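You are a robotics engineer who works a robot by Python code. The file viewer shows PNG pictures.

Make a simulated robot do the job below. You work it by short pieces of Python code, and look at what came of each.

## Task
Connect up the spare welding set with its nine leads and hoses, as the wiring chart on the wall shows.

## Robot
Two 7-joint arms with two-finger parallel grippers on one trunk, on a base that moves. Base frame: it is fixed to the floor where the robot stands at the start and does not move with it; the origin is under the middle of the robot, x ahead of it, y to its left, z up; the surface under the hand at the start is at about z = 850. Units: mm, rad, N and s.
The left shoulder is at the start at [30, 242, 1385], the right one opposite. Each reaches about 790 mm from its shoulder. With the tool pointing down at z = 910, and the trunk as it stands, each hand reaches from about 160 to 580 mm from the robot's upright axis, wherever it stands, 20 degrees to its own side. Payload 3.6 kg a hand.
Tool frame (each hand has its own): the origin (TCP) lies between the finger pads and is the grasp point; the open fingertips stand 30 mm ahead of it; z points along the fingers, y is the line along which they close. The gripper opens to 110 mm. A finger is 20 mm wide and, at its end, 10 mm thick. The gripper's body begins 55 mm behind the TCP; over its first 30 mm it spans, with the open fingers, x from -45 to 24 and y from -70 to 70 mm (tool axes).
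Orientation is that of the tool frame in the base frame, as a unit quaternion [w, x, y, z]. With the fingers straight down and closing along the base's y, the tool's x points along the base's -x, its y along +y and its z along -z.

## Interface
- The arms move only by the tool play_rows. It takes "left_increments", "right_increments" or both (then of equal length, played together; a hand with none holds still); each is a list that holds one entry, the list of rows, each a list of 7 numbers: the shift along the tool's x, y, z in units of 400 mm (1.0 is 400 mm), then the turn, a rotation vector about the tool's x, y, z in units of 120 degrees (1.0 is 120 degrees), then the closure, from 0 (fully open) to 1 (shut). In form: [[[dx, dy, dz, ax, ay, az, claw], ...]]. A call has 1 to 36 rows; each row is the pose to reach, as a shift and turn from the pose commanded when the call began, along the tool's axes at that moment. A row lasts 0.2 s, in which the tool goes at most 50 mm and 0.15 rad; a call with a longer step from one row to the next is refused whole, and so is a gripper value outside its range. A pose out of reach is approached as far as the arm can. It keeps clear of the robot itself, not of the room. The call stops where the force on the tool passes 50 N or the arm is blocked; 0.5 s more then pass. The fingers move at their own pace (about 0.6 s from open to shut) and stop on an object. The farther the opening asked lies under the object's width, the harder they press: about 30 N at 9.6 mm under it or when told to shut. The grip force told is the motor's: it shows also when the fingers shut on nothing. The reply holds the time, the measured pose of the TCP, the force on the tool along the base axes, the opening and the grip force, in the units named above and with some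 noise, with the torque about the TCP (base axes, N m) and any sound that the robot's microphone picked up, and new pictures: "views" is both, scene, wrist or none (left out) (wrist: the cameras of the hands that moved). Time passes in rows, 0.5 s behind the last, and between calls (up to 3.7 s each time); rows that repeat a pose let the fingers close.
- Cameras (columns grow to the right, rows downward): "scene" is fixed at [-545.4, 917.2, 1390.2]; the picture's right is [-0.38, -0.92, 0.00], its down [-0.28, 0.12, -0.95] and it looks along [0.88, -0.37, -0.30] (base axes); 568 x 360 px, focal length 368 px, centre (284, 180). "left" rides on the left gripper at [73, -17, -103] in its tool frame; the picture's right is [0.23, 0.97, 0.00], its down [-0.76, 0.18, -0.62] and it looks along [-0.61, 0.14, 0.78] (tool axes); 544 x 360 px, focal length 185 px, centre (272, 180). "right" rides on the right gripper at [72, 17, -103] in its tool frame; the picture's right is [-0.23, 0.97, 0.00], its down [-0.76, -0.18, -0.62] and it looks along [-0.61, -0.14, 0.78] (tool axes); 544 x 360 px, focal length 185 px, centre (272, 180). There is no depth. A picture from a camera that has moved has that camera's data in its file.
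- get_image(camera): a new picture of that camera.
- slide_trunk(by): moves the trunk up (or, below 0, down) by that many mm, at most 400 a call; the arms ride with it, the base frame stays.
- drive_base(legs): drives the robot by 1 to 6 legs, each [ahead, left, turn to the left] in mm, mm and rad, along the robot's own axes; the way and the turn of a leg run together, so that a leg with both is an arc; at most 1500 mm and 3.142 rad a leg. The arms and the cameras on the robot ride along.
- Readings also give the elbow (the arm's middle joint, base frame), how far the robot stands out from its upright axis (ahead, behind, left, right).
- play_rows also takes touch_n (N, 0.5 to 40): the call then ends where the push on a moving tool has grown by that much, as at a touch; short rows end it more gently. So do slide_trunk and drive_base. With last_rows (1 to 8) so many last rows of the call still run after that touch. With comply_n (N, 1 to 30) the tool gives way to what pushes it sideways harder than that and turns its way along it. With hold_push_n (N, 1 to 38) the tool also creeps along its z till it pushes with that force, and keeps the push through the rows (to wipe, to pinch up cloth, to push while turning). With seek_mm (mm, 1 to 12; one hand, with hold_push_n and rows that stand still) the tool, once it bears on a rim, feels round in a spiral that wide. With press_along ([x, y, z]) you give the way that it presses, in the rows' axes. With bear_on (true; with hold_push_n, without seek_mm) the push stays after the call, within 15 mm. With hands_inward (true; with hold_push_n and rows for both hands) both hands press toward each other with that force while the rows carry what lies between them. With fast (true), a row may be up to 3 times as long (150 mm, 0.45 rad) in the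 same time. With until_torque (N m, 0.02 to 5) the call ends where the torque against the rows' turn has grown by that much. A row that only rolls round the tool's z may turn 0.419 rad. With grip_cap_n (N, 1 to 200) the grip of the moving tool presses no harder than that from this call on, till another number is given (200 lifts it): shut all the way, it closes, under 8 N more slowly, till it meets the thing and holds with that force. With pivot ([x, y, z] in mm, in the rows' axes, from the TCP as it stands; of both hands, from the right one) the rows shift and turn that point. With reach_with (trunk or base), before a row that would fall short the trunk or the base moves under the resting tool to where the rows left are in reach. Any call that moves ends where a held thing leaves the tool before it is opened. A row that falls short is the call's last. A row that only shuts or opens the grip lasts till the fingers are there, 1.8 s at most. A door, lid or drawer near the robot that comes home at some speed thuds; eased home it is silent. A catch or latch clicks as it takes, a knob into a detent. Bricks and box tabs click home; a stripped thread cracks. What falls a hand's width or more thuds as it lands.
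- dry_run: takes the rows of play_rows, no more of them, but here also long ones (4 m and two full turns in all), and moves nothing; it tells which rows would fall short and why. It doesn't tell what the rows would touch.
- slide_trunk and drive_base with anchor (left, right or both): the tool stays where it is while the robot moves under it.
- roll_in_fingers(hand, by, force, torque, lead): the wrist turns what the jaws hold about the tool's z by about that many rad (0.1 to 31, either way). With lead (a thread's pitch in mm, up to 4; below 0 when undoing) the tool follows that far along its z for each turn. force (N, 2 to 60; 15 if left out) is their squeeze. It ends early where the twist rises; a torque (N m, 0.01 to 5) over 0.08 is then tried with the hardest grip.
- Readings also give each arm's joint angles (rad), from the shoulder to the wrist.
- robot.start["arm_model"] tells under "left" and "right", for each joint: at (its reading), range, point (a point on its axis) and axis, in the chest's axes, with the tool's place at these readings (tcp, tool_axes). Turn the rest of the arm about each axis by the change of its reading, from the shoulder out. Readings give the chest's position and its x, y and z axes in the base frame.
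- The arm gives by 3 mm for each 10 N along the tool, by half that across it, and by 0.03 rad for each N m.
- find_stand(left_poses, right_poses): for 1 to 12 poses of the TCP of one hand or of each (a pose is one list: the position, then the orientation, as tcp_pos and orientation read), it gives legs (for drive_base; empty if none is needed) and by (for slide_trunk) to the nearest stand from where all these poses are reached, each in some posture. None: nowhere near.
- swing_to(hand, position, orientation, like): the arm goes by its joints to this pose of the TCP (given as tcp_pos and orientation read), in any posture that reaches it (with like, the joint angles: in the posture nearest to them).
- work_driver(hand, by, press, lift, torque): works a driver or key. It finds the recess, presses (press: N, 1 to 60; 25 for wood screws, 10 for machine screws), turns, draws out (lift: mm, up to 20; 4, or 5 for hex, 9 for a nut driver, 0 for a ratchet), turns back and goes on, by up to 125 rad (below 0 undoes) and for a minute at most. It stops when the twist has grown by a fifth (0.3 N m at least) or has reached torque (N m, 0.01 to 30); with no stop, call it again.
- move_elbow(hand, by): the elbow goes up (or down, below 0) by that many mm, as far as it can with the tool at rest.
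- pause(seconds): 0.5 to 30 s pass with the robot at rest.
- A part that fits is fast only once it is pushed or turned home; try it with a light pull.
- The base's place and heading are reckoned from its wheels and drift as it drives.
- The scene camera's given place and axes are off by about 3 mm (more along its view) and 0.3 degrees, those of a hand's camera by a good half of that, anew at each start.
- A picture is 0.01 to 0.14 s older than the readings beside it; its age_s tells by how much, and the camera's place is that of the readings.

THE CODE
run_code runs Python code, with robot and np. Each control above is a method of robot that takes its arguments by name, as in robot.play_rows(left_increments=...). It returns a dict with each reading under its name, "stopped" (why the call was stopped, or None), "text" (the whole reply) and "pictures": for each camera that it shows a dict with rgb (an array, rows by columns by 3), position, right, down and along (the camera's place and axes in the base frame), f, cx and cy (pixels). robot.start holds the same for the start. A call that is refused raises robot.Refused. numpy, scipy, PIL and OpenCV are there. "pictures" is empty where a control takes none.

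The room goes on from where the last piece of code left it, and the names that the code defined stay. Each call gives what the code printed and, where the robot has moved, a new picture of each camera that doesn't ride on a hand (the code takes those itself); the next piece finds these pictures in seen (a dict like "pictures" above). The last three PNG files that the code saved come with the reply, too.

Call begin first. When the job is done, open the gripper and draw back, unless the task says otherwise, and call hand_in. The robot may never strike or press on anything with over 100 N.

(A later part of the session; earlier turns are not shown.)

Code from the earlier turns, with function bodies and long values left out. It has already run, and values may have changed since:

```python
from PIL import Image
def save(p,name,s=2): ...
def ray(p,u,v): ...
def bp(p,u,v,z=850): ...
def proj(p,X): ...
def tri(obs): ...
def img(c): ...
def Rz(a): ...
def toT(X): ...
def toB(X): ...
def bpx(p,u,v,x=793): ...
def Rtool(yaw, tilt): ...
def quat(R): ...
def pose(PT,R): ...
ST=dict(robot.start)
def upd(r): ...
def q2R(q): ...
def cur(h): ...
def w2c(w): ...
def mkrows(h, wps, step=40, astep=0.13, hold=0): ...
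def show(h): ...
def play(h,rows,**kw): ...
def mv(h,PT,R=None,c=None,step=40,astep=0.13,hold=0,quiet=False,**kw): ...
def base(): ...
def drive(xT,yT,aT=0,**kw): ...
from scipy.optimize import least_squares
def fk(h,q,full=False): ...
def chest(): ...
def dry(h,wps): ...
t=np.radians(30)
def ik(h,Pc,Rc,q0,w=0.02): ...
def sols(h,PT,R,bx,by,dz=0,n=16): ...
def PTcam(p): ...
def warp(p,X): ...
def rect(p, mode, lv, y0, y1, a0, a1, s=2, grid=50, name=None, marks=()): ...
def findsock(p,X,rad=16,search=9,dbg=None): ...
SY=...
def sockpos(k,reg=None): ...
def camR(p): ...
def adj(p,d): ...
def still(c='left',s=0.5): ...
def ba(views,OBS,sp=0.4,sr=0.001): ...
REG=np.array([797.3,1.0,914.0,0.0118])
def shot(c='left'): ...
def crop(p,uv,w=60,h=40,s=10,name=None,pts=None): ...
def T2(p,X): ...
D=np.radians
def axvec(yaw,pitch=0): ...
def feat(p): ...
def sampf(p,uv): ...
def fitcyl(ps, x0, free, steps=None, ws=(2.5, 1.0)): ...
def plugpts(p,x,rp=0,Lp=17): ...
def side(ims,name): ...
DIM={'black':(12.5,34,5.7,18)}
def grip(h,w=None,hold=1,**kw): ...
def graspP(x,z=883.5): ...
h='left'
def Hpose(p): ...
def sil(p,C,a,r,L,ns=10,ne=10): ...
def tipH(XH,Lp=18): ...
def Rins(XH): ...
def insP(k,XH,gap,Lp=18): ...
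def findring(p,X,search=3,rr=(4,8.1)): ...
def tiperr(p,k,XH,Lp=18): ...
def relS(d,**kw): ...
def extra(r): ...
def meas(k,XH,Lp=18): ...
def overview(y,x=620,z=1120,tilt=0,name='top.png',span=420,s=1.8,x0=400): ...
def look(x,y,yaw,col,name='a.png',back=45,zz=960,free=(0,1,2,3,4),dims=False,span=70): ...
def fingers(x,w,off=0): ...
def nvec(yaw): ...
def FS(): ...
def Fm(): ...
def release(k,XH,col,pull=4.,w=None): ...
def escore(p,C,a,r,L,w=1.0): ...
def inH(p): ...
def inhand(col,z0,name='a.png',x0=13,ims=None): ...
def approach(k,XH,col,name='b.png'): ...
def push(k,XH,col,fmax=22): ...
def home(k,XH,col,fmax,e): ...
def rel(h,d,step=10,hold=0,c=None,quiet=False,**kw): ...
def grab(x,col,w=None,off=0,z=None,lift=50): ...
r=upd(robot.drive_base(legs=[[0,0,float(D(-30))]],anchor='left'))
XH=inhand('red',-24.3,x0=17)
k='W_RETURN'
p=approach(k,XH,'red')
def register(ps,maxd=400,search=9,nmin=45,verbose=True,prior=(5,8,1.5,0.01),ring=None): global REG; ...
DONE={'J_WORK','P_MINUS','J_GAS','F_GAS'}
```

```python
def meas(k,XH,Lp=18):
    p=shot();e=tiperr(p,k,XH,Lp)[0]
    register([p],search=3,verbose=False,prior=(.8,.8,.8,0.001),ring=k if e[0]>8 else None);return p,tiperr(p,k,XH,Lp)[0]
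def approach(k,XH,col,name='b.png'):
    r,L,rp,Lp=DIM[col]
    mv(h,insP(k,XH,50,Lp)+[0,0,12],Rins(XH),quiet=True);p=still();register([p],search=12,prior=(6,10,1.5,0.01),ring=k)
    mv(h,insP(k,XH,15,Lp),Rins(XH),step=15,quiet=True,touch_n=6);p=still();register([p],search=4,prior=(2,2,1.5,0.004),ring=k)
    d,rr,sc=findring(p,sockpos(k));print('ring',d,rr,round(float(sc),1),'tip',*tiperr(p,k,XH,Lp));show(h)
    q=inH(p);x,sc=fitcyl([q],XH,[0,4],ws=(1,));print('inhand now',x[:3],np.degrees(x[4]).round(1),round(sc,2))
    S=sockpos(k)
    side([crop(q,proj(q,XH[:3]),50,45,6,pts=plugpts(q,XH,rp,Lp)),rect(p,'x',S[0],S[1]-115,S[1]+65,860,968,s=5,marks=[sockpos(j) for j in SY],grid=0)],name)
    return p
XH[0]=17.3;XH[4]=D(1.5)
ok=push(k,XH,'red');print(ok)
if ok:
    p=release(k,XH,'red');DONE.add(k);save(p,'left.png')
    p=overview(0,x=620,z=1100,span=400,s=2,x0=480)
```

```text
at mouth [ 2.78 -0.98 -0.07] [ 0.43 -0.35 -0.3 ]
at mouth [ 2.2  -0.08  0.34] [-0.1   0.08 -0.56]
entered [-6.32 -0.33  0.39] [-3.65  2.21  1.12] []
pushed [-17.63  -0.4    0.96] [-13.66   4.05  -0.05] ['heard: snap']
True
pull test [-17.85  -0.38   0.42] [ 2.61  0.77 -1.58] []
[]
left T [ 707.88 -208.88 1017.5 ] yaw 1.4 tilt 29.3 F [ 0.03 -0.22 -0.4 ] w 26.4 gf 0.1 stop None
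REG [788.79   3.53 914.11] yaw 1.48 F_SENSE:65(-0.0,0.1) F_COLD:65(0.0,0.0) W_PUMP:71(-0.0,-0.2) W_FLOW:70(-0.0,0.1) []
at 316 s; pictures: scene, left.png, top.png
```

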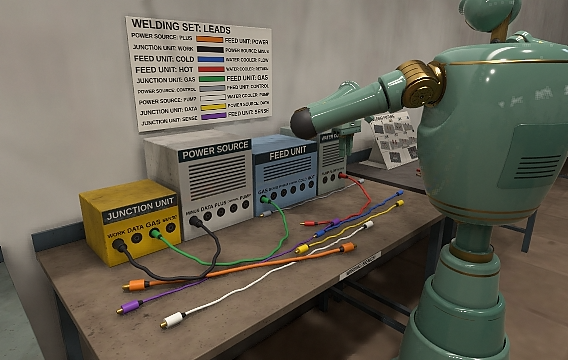

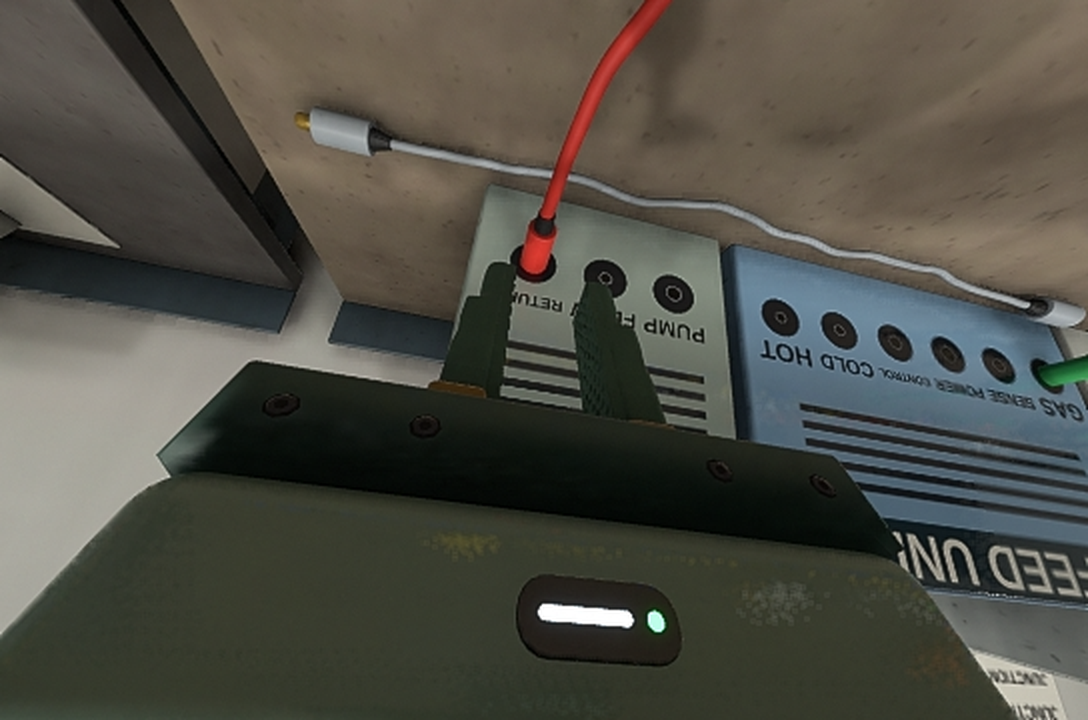

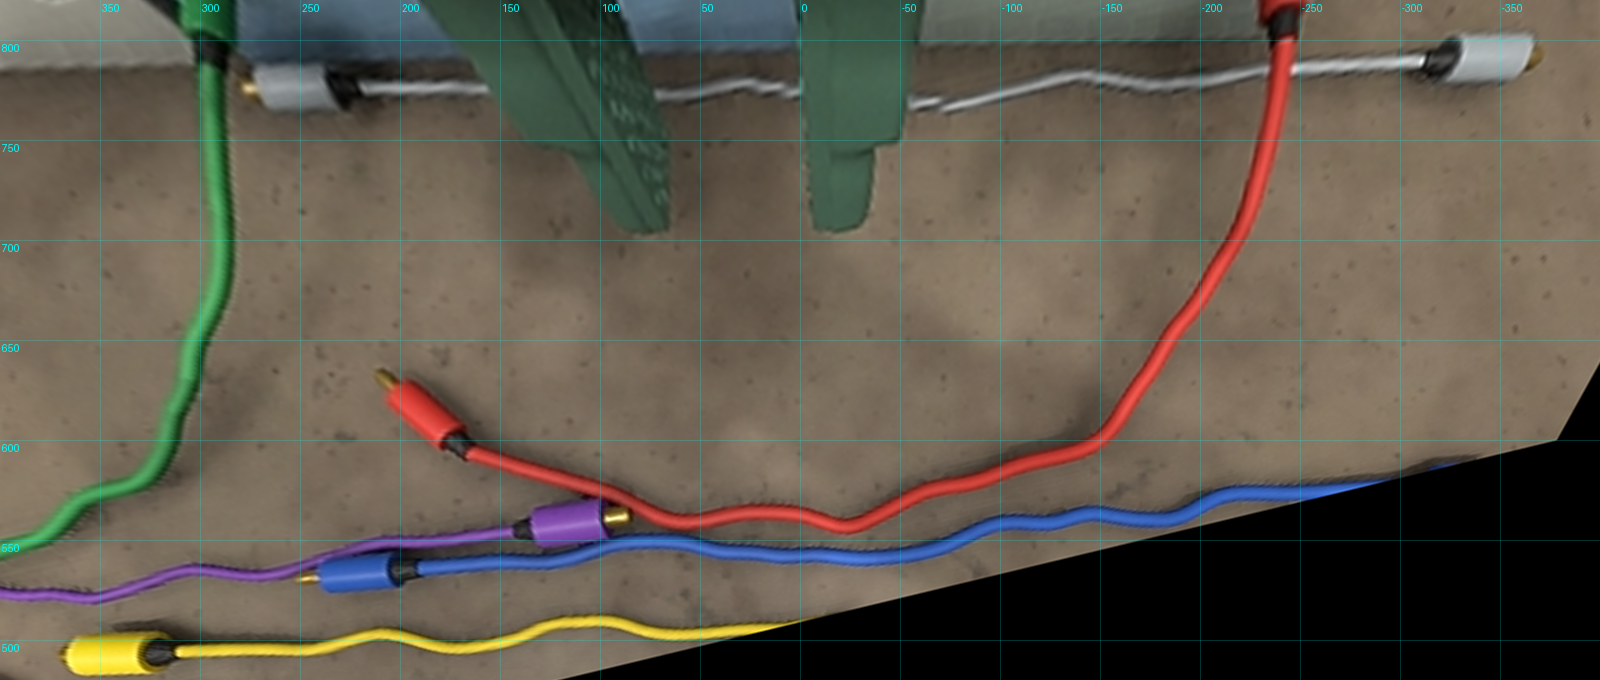

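```python
mv(h,[730,-78,935],Rtool(REG[3],t),c=0.99,quiet=True);p=still();register([p])
print('panel x',sockpos('W_PUMP'))
rect(p,'z',852.5,-180,60,730,820,s=6,name='top.png',grid=10)
```

```text
REG [788.44   3.21 913.48] yaw 1.47 F_SENSE:70(-0.1,-0.1) F_POWER:72(-0.1,-0.0) F_CONTROL:72(0.1,-0.1) F_COLD:72(0.1,0.0) F_HOT:67(0.1,0.0) W_PUMP:55(0.0,0.1) W_FLOW:72(-0.0,0.1) []
panel x [ 802.08 -101.42  913.48]
at 319 s; pictures: scene, top.png
```

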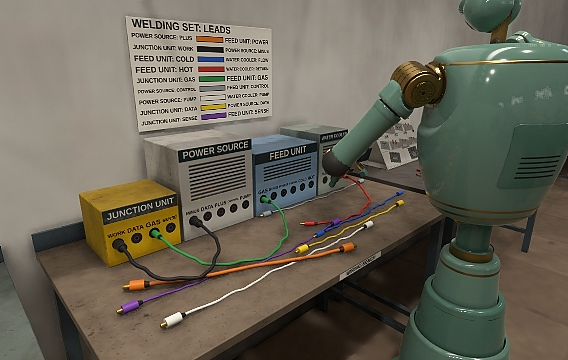

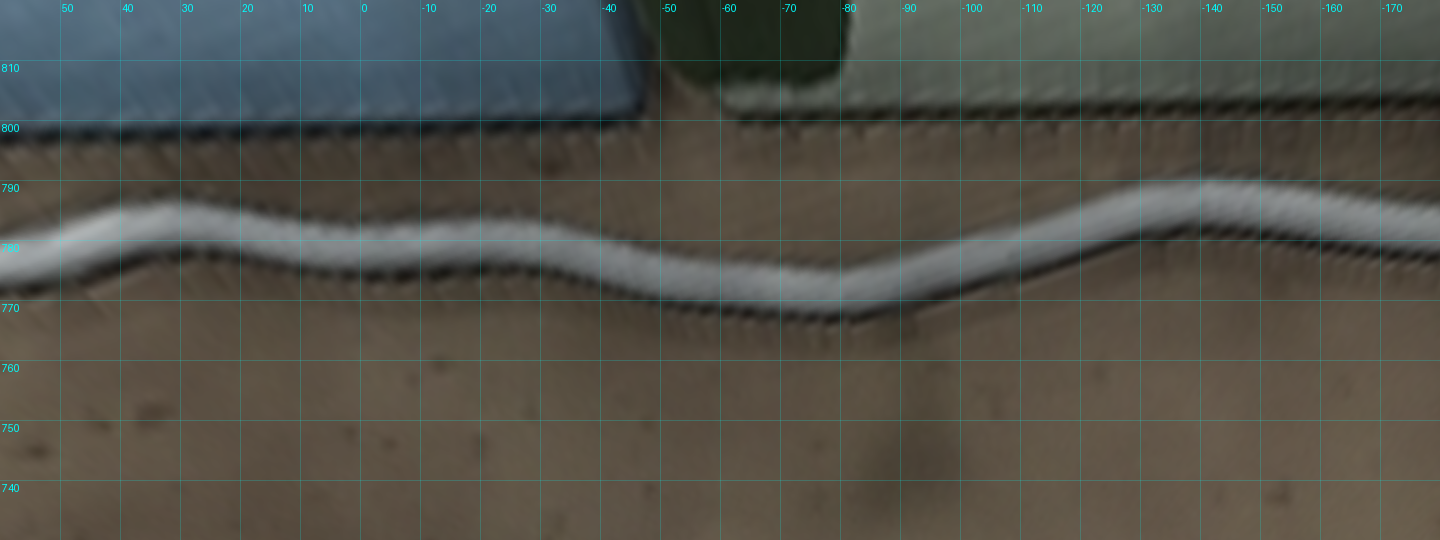

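```python
mv(h,[771.5,-72,905],None,step=8,touch_n=3)
r=rel(h,[0,0,-26],step=3,touch_n=2.5)
rel(h,[0,0,1.2],hold=1)
p=still();a=crop(p,(272,130),110,70,4)
r=rel(h,[-60,15,0],step=6,touch_n=6)
p=still();b=crop(p,(272,130),110,70,4);side([a,b],'a.png')
```

```text
left T [771.71 -72.67 905.1 ] yaw 1.1 tilt 30.2 F [-0.59  0.42  0.4 ] w 0.0 gf 21.6 stop None
left T [770.85 -73.   881.2 ] yaw 1.1 tilt 30.2 F [ 0.92 -0.11  0.9 ] w 0.0 gf 21.5 stop stopped in row 9 (left hand): the force on the tool changed by as much as was asked; the commanded pose now lies on the row's line, as far along as the tool got
left T [769.98 -72.16 882.9 ] yaw 1.1 tilt 30.1 F [1.3  0.07 0.3 ] w 0.0 gf 21.3 stop None
left T [709.99 -56.43 883.6 ] yaw 1.1 tilt 30.2 F [-0.11 -0.6   0.4 ] w 0.0 gf 21.7 stop None
at 329 s; pictures: scene, a.png
```

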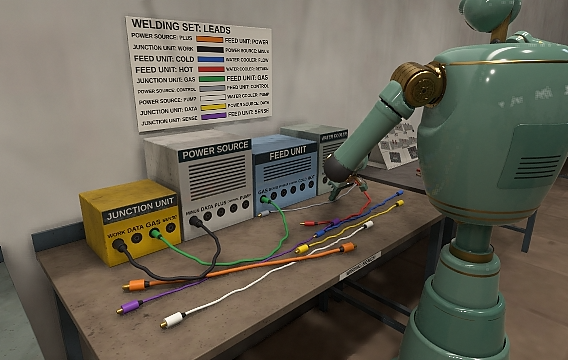

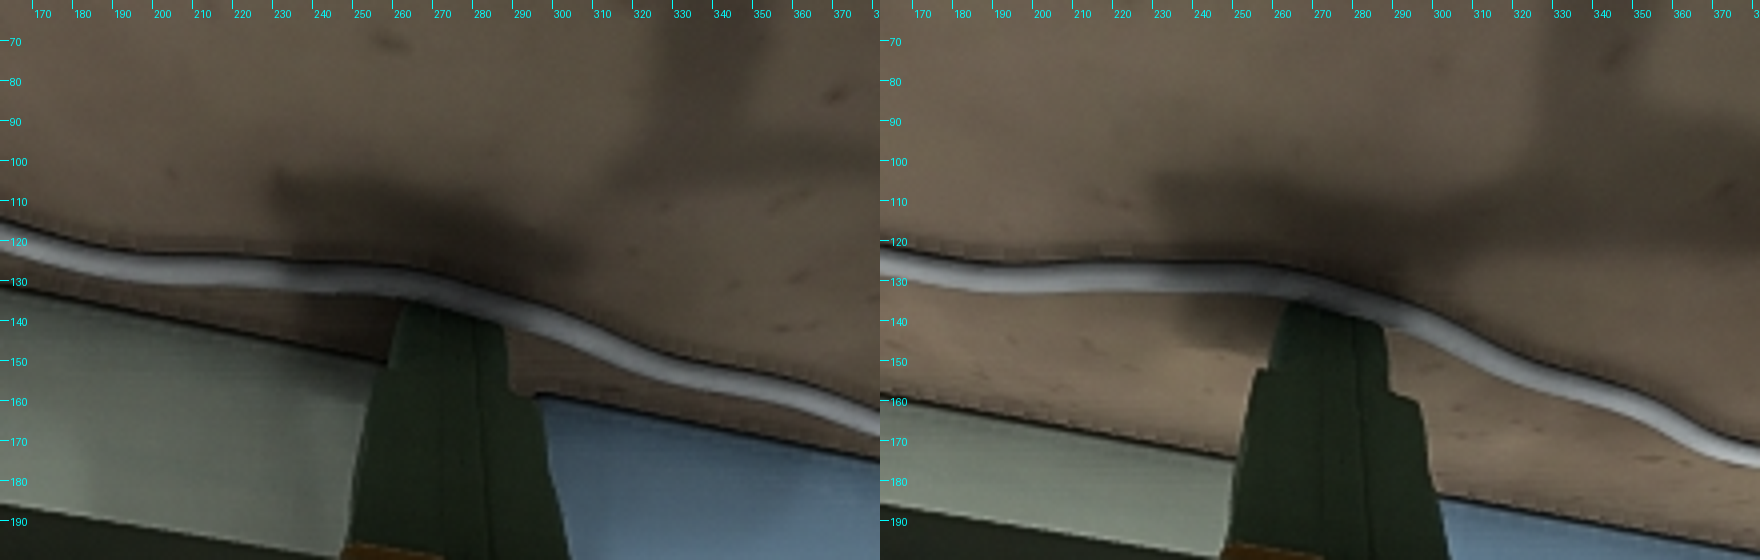

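```python
r=rel(h,[-10,110,-0.7],step=8,touch_n=6)
p=still();a=crop(p,(300,130),200,80,3)
r=rel(h,[-8,95,0],step=8,touch_n=6)
p=still();b=crop(p,(300,130),200,80,3)
o=Image.new('RGB',(a.width,a.height*2));o.paste(a,(0,0));o.paste(b,(0,a.height));o.save('a.png')
rect(p,'z',858,-60,340,600,820,s=3,name='top.png')
```

```text
left T [699.74  52.75 881.9 ] yaw 1.1 tilt 30.2 F [ 1.02  0.49 -0.5 ] w 0.0 gf 21.9 stop None
left T [690.81 147.04 882.2 ] yaw 1.1 tilt 30.2 F [ 0.05 -0.76  0.  ] w 0.0 gf 21.7 stop None
at 340 s; pictures: scene, a.png, top.png
```

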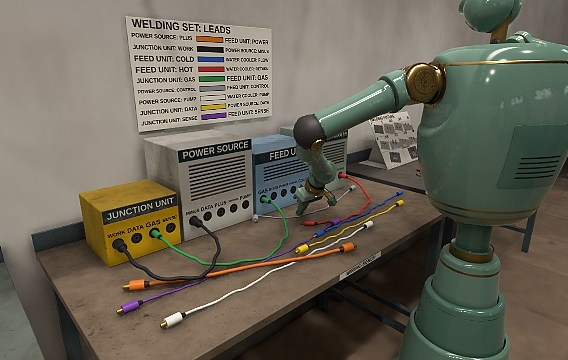

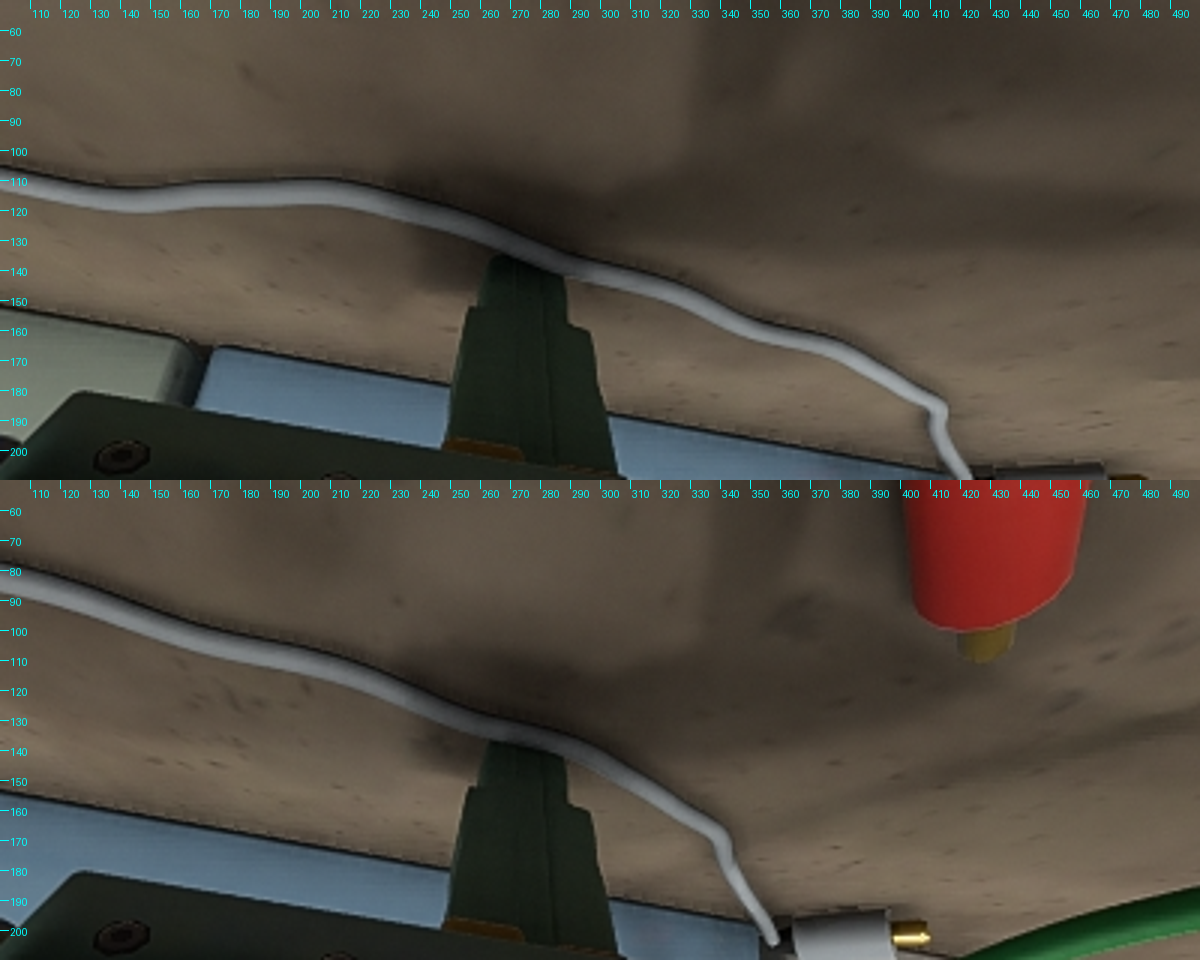

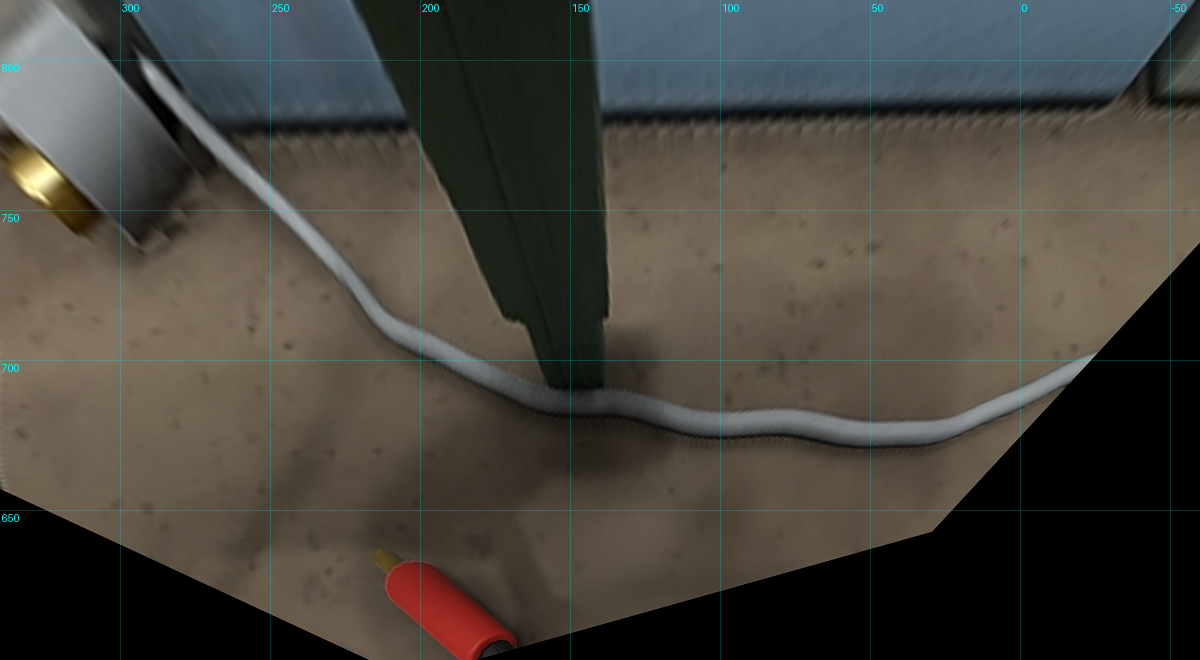

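```python
rel(h,[8,0,0],quiet=True);rel(h,[0,0,50],step=20,quiet=True)
mv(h,[630,160,1020],Rtool(D(10),0),quiet=True)
r=upd(robot.drive_base(legs=[[0,0,float(D(22))]],anchor='left'));print(np.array(base()),r['stopped']);show(h)
p=overview(120,x=600,z=1100,span=420,s=1.9,x0=470)
```

```text
[ 175.77 -104.57   -0.14] None
left T [ 634.88  153.58 1020.  ] yaw 9.3 tilt 0.2 F [ 0.43 -0.58 -0.3 ] w 0.0 gf 21.9 stop None
REG [794.78  -1.76 913.96] yaw 0.68 P_CONTROL:68(0.1,0.3) P_PUMP:65(0.1,0.1) F_CONTROL:61(-0.3,0.0) F_COLD:63(-0.3,-0.0) F_HOT:61(-0.3,0.0) W_PUMP:64(-0.0,-0.2) W_FLOW:67(0.1,-0.2) []
at 348 s; pictures: scene, top.png
```

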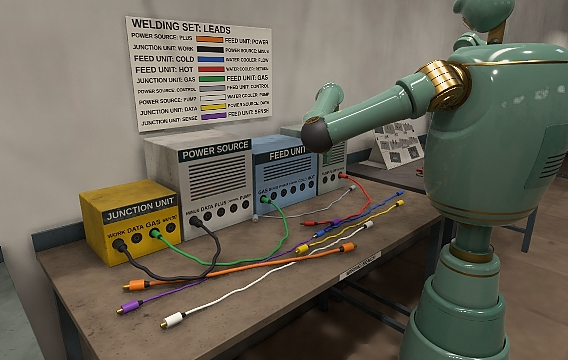

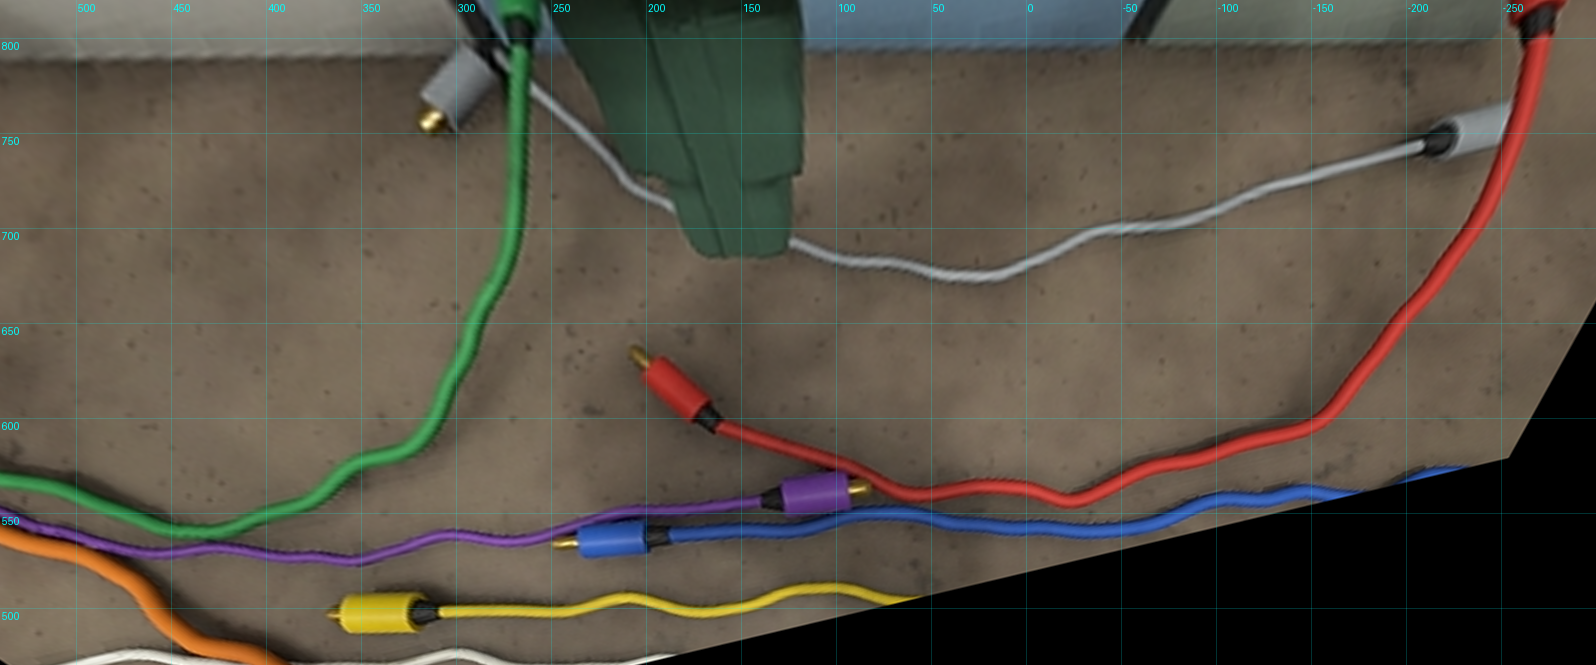

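```python
def grab(x,col,w=None,off=0,z=None,lift=50):
    r,L,rp,Lp=DIM[col];z=z or (883.5 if r>10 else 883)
    G=graspP(x,z)+nvec(x[3])*off
    res=mv(h,G,Rtool(x[3],t),c=w2c(w or 2*r+12),step=6,touch_n=3,quiet=True)
    if res['stopped']: print('TOUCH on the way down');return None
    p=still();z1=cur(h)[0][2];z3=Hpose(p)[0][2]
    if (z1+z3)/2>z+2: print('HIGH',z1,z3);return None
    grip(h,None,hold=2);z2=cur(h)[0][2];show(h)
    z0=x[2]-(z+z1+z2+z3)/4;print('z',z1,z2,round(z3,1))
    ims=[];inhand(col,z0,ims=ims)
    rel(h,[0,0,lift],step=15)
    XH=inhand(col,z0,ims=ims);side(ims,'b.png');return XH
XP=look(615,184,D(47),'red',free=(0,1,3))
XH=grab(XP,'red')
k='F_HOT'
mv(h,[660,50,975],Rtool(D(20),t),quiet=True)
p=approach(k,XH,'red',name='c.png')
```

```text
plug [614.9 182.5 858.5] yaw,pitch [47.55  0.  ] r,L [ 8.5 34. ] sc 4.94 flat fit [615.27 182.16 858.5 ] 47.771565623744635 q [0.309, 0.782, -0.775, 1.953, 0.901, -2.047, 2.443]
left T [604.7 171.7 883.7] yaw 47.7 tilt 29.8 F [-0.88  0.21 -0.3 ] w 16.3 gf 30.3 stop None
z 883.8 883.7 884.0
inhand [ 15.43   1.4  -25.13] 3.73 free [ 15.25   1.4  -25.13] pitch 0.6 3.75 w 16.3
left T [604.98 171.6  934.9 ] yaw 47.7 tilt 29.6 F [ 0.18 -0.7  -0.4 ] w 16.3 gf 30.3 stop None
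inhand [ 15.43   1.4  -25.13] 3.88 free [ 15.29   1.4  -25.13] pitch 0.8 3.91 w 16.3
REG [795.32  -3.81 915.61] yaw 0.68 F_SENSE:71(0.0,0.1) F_POWER:72(-0.0,0.1) F_CONTROL:72(-0.0,0.0) W_PUMP:72(-0.1,0.0) W_FLOW:72(0.0,-0.1) []
REG [795.28  -3.19 913.74] yaw 0.78 F_SENSE:72(-0.1,0.0) F_POWER:72(-0.1,0.0) F_CONTROL:72(-0.1,0.1) W_PUMP:72(-0.1,0.0) W_FLOW:72(-0.1,0.0) [array([-0.12,  0.1 ])]
ring [0.2 0. ] 4.5 34.0 tip [14.55  1.17 -1.31] [-0.01  0.1 ]
left T [737.37 -22.53 939.4 ] yaw 0.6 tilt 30.1 F [ 0.25 -0.19 -0.7 ] w 16.3 gf 29.9 stop None
inhand now [ 15.98   1.4  -25.13] -0.2 3.73
at 363 s; pictures: scene, a.png, b.png, c.png
```

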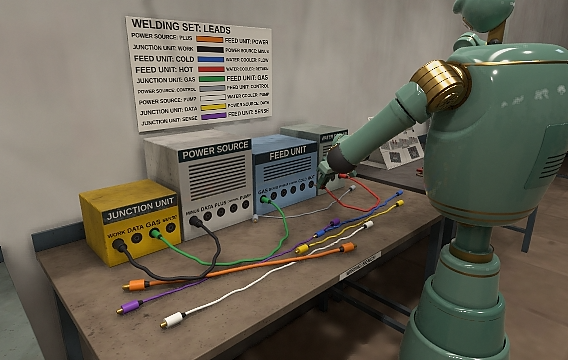

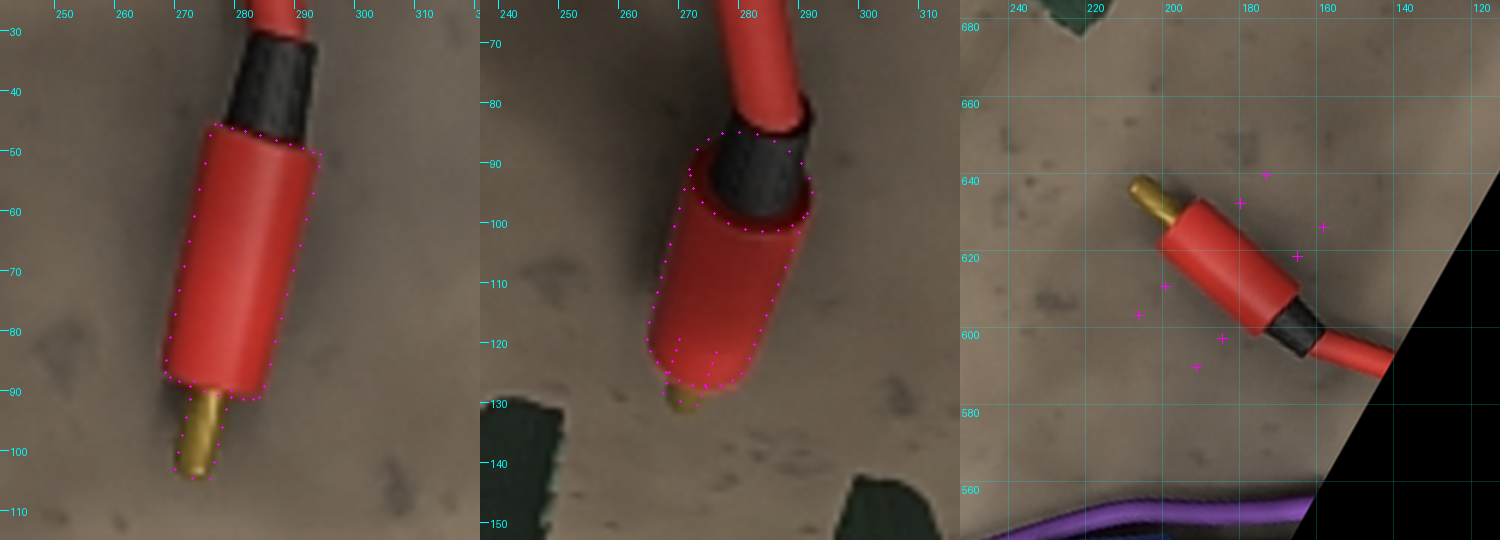

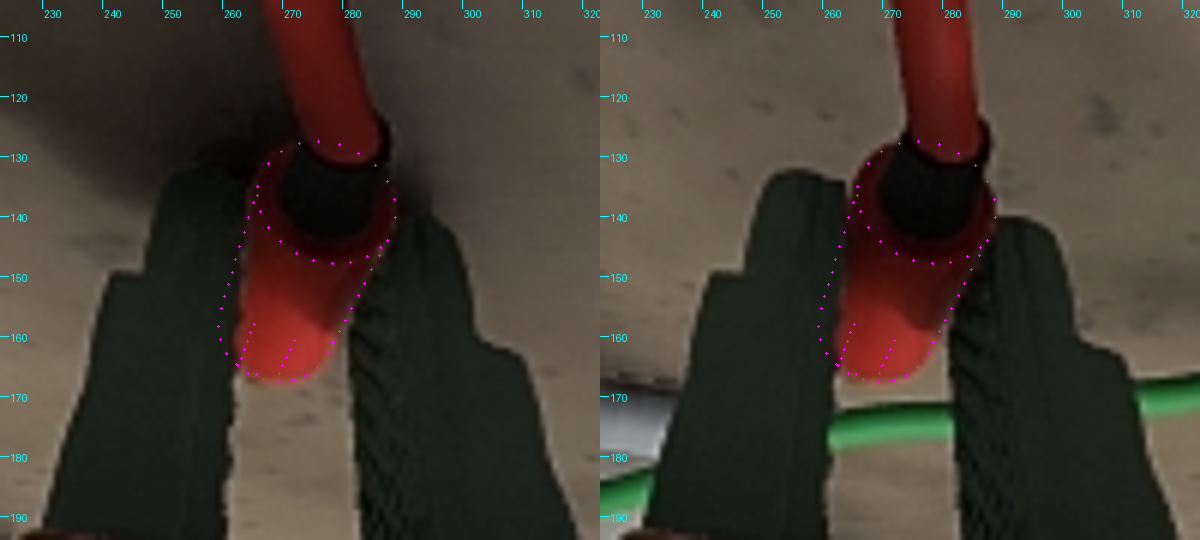

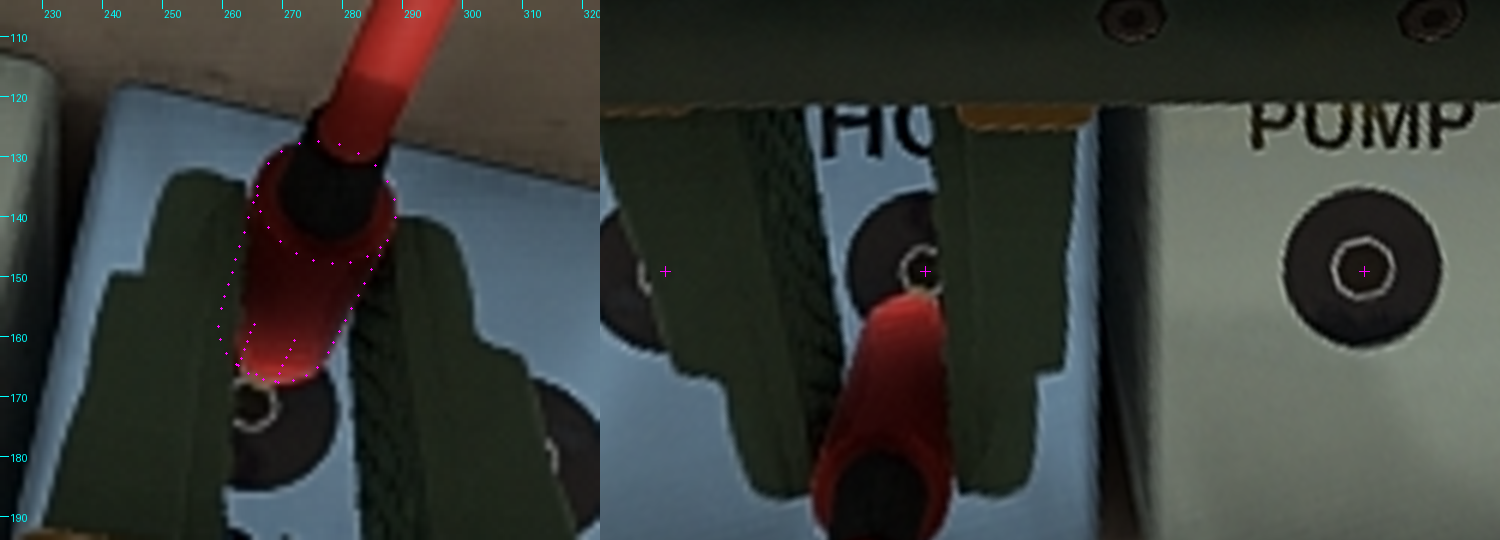

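```python
ok=push(k,XH,'red');print(ok)
if ok:
    p=release(k,XH,'red');DONE.add(k);save(p,'left.png')
    p=overview(60,x=620,z=1100,span=420,s=1.9,x0=470)
```

```text
at mouth [ 3.26 -0.45 -0.13] [-0.09  0.13 -0.15]
at mouth [ 2.95 -0.46  0.43] [-0.16  0.36 -0.29]
entered [-5.69  0.36 -0.08] [-5.01  0.79  1.22] []
pushed [-16.55   0.27   0.02] [-19.82   4.08   2.84] ['heard: snap']
True
pull test [-16.5    0.15  -0.12] [4.84 2.08 1.  ] []
[]
left T [ 704.78  -23.51 1018.3 ] yaw 0.4 tilt 30.2 F [-0.85  0.3  -1.6 ] w 25.5 gf 0.0 stop None
REG [795.48  -3.48 913.82] yaw 0.63 P_PUMP:69(0.2,0.0) F_CONTROL:67(-0.2,0.1) W_PUMP:71(-0.1,-0.1) W_FLOW:68(0.0,-0.1) []
at 383 s; pictures: scene, left.png, top.png
```

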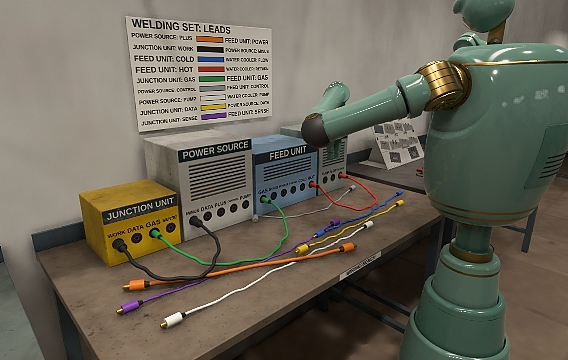

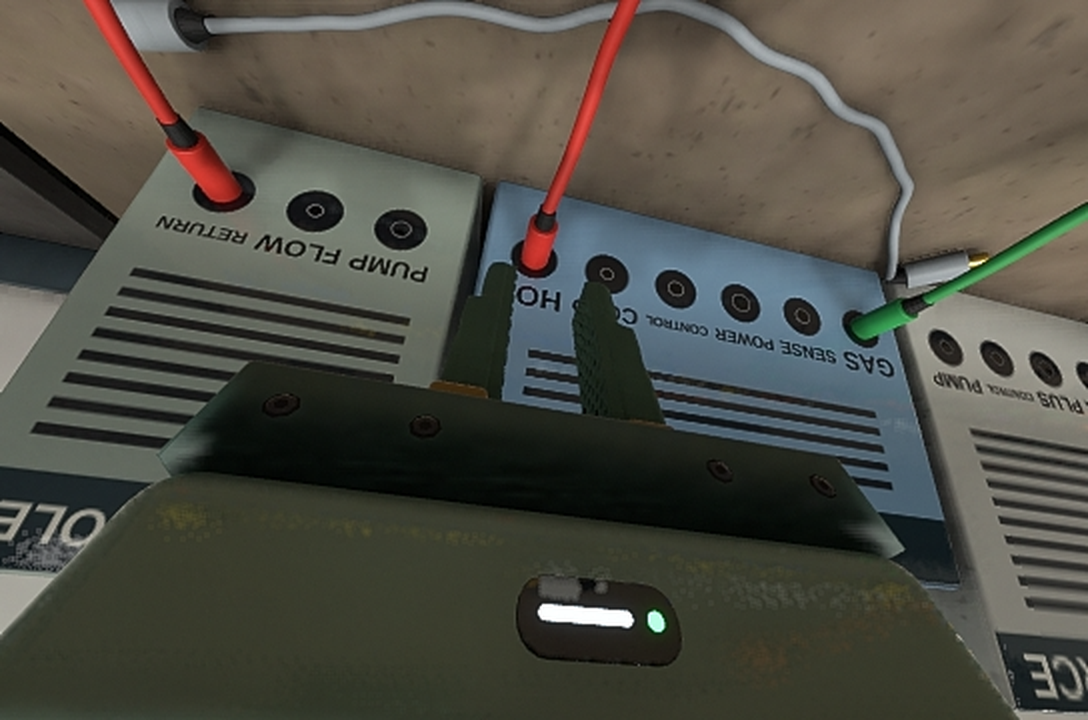

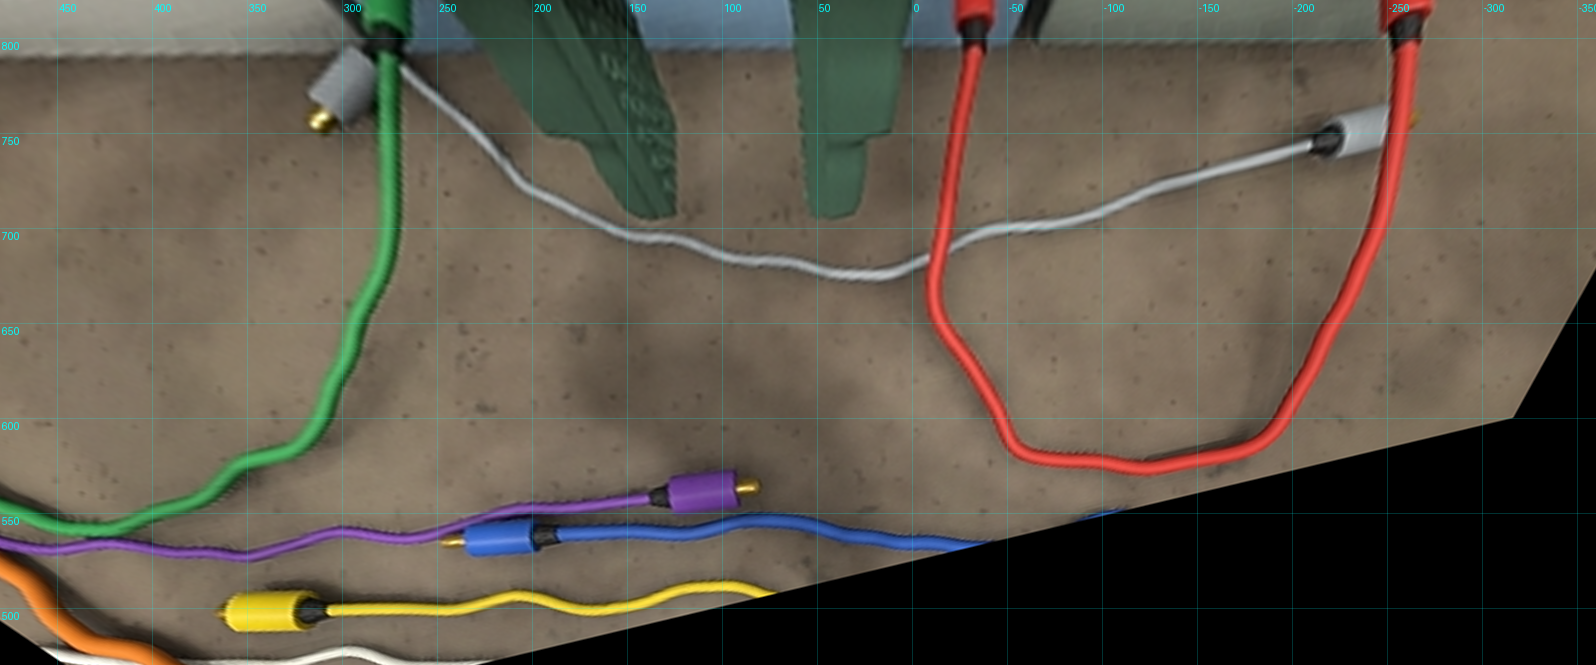

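```python
yw=D(55)
mv(h,[712,185,940],Rtool(yw,t),c=w2c(24),quiet=True);p=still()
rect(p,'z',852.7,120,320,660,810,s=5,name='top.png',grid=10)
```

```text
at 387 s; pictures: scene, top.png
```

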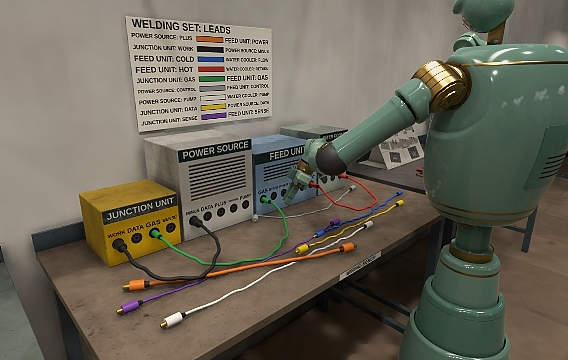

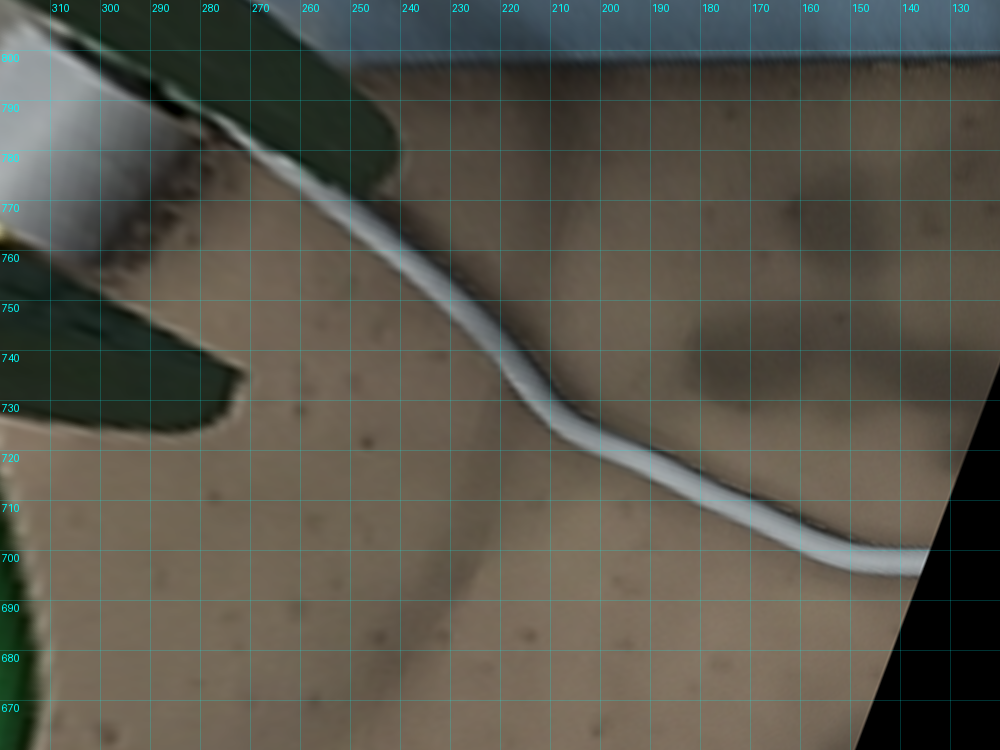

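```python
yw=D(60)
G=np.array([717,194,882.3])-7*axvec(yw)
mv(h,G,Rtool(yw,t),step=6,touch_n=3)
grip(h,None,hold=2);show(h)
p=still();a=crop(p,(272,130),80,60,4)
rel(h,[0,0,8],quiet=True)
r=rel(h,[-95,-100,0],step=8,touch_n=6)
p=still();b=crop(p,(272,130),130,90,4);side([a,b],'a.png')
rect(p,'z',861,60,320,600,810,s=4,name='top.png',grid=20)
```

```text
left T [711.2  186.07 883.1 ] yaw 59.8 tilt 30.1 F [ 0.02 -0.85 -0.1 ] w 23.6 gf 0.0 stop None
left T [711.78 186.18 883.4 ] yaw 60.3 tilt 30.1 F [0.45 0.37 0.4 ] w 4.6 gf 30.1 stop None
left T [616.39  87.57 890.7 ] yaw 60.3 tilt 30.1 F [ 0.01  0.63 -0.4 ] w 4.6 gf 30.2 stop None
at 398 s; pictures: scene, a.png, top.png
```

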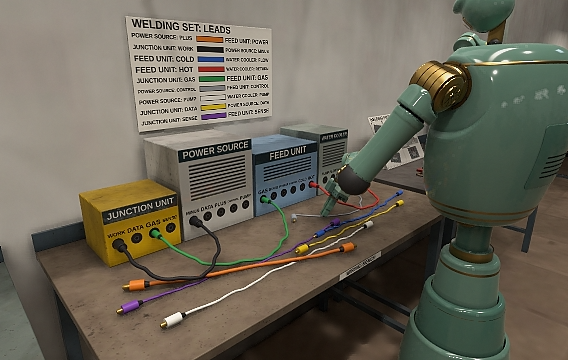

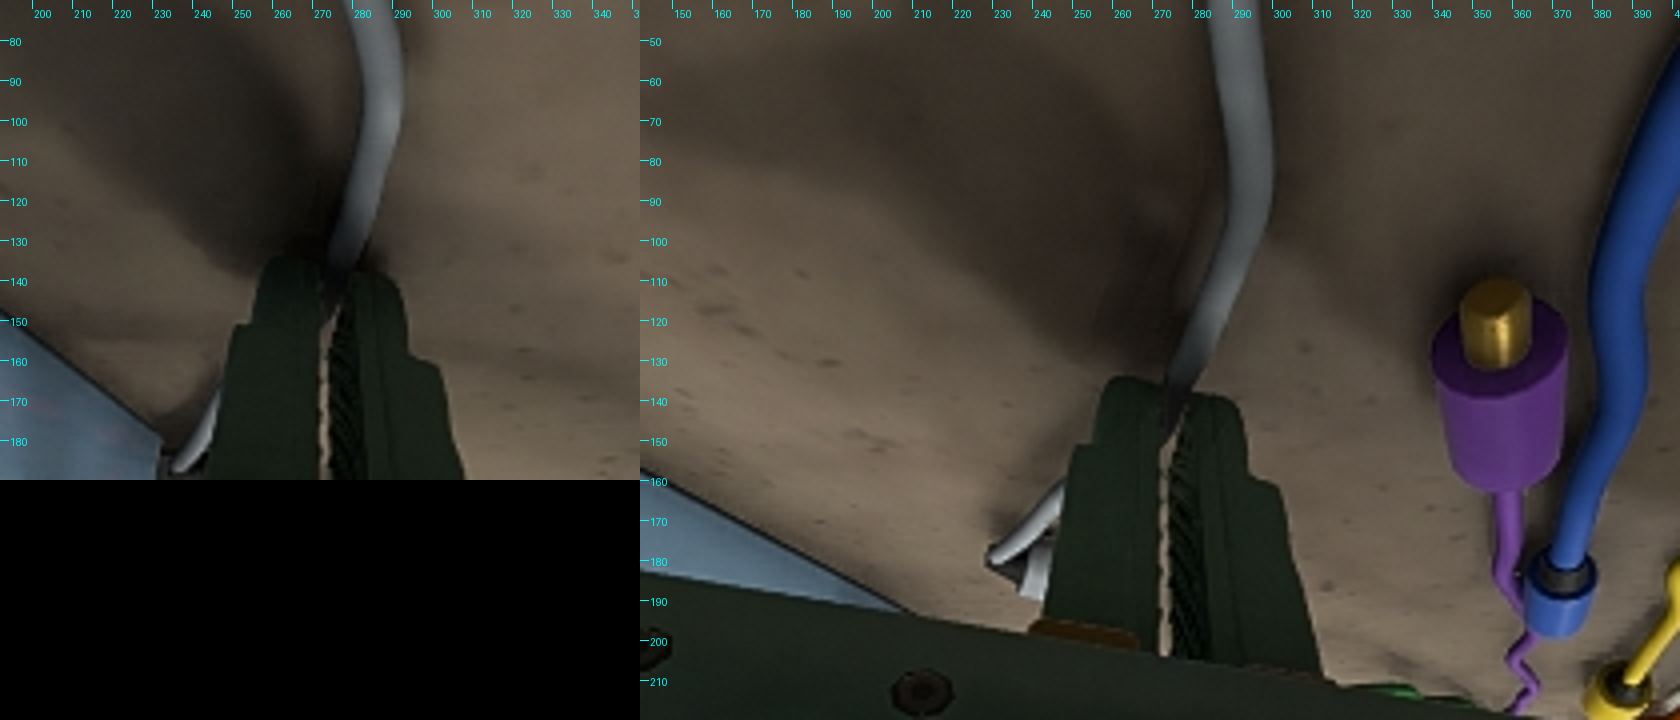

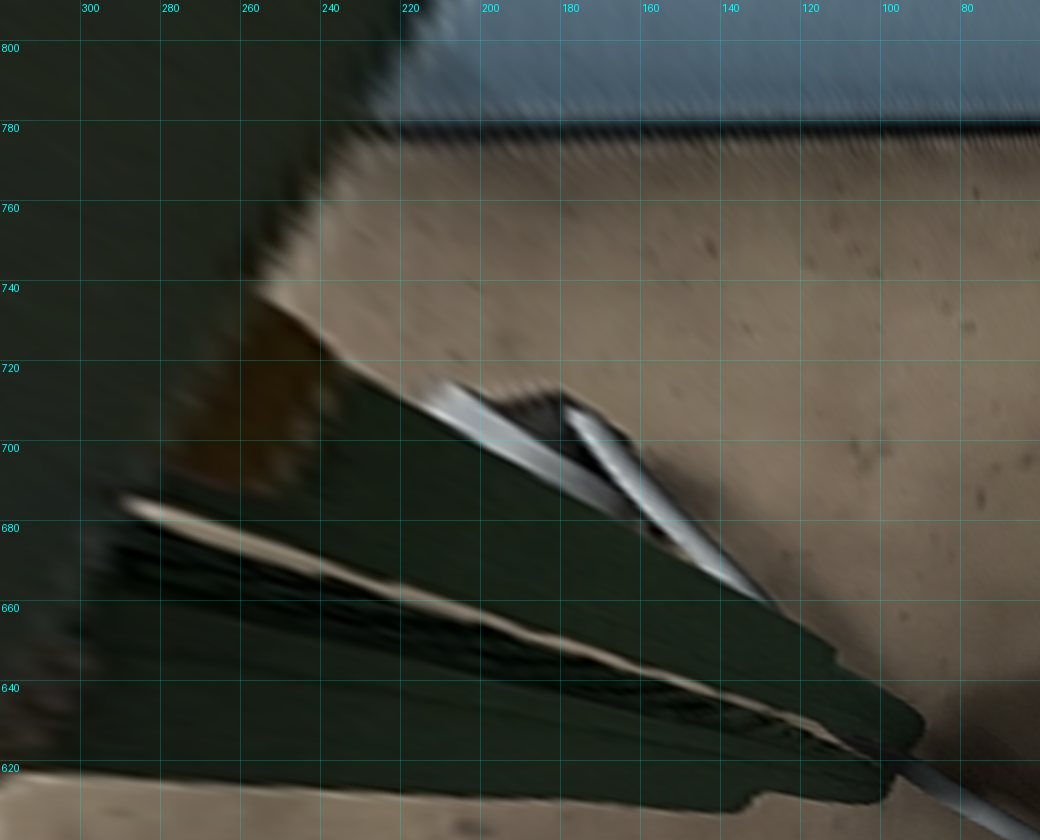

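```python
rel(h,[0,0,-7],quiet=True,touch_n=3);grip(h,22);rel(h,[0,0,70],step=25,quiet=True)
p=overview(130,x=640,z=1060,span=400,s=2,x0=500)
```

```text
REG [796.24  -3.1  913.64] yaw 0.71 P_PLUS:65(0.0,0.1) P_CONTROL:68(0.0,-0.0) P_PUMP:68(0.0,0.0) F_COLD:67(-0.1,0.1) W_PUMP:70(-0.1,-0.1) W_FLOW:69(-0.0,-0.1) []
at 403 s; pictures: scene, top.png
```

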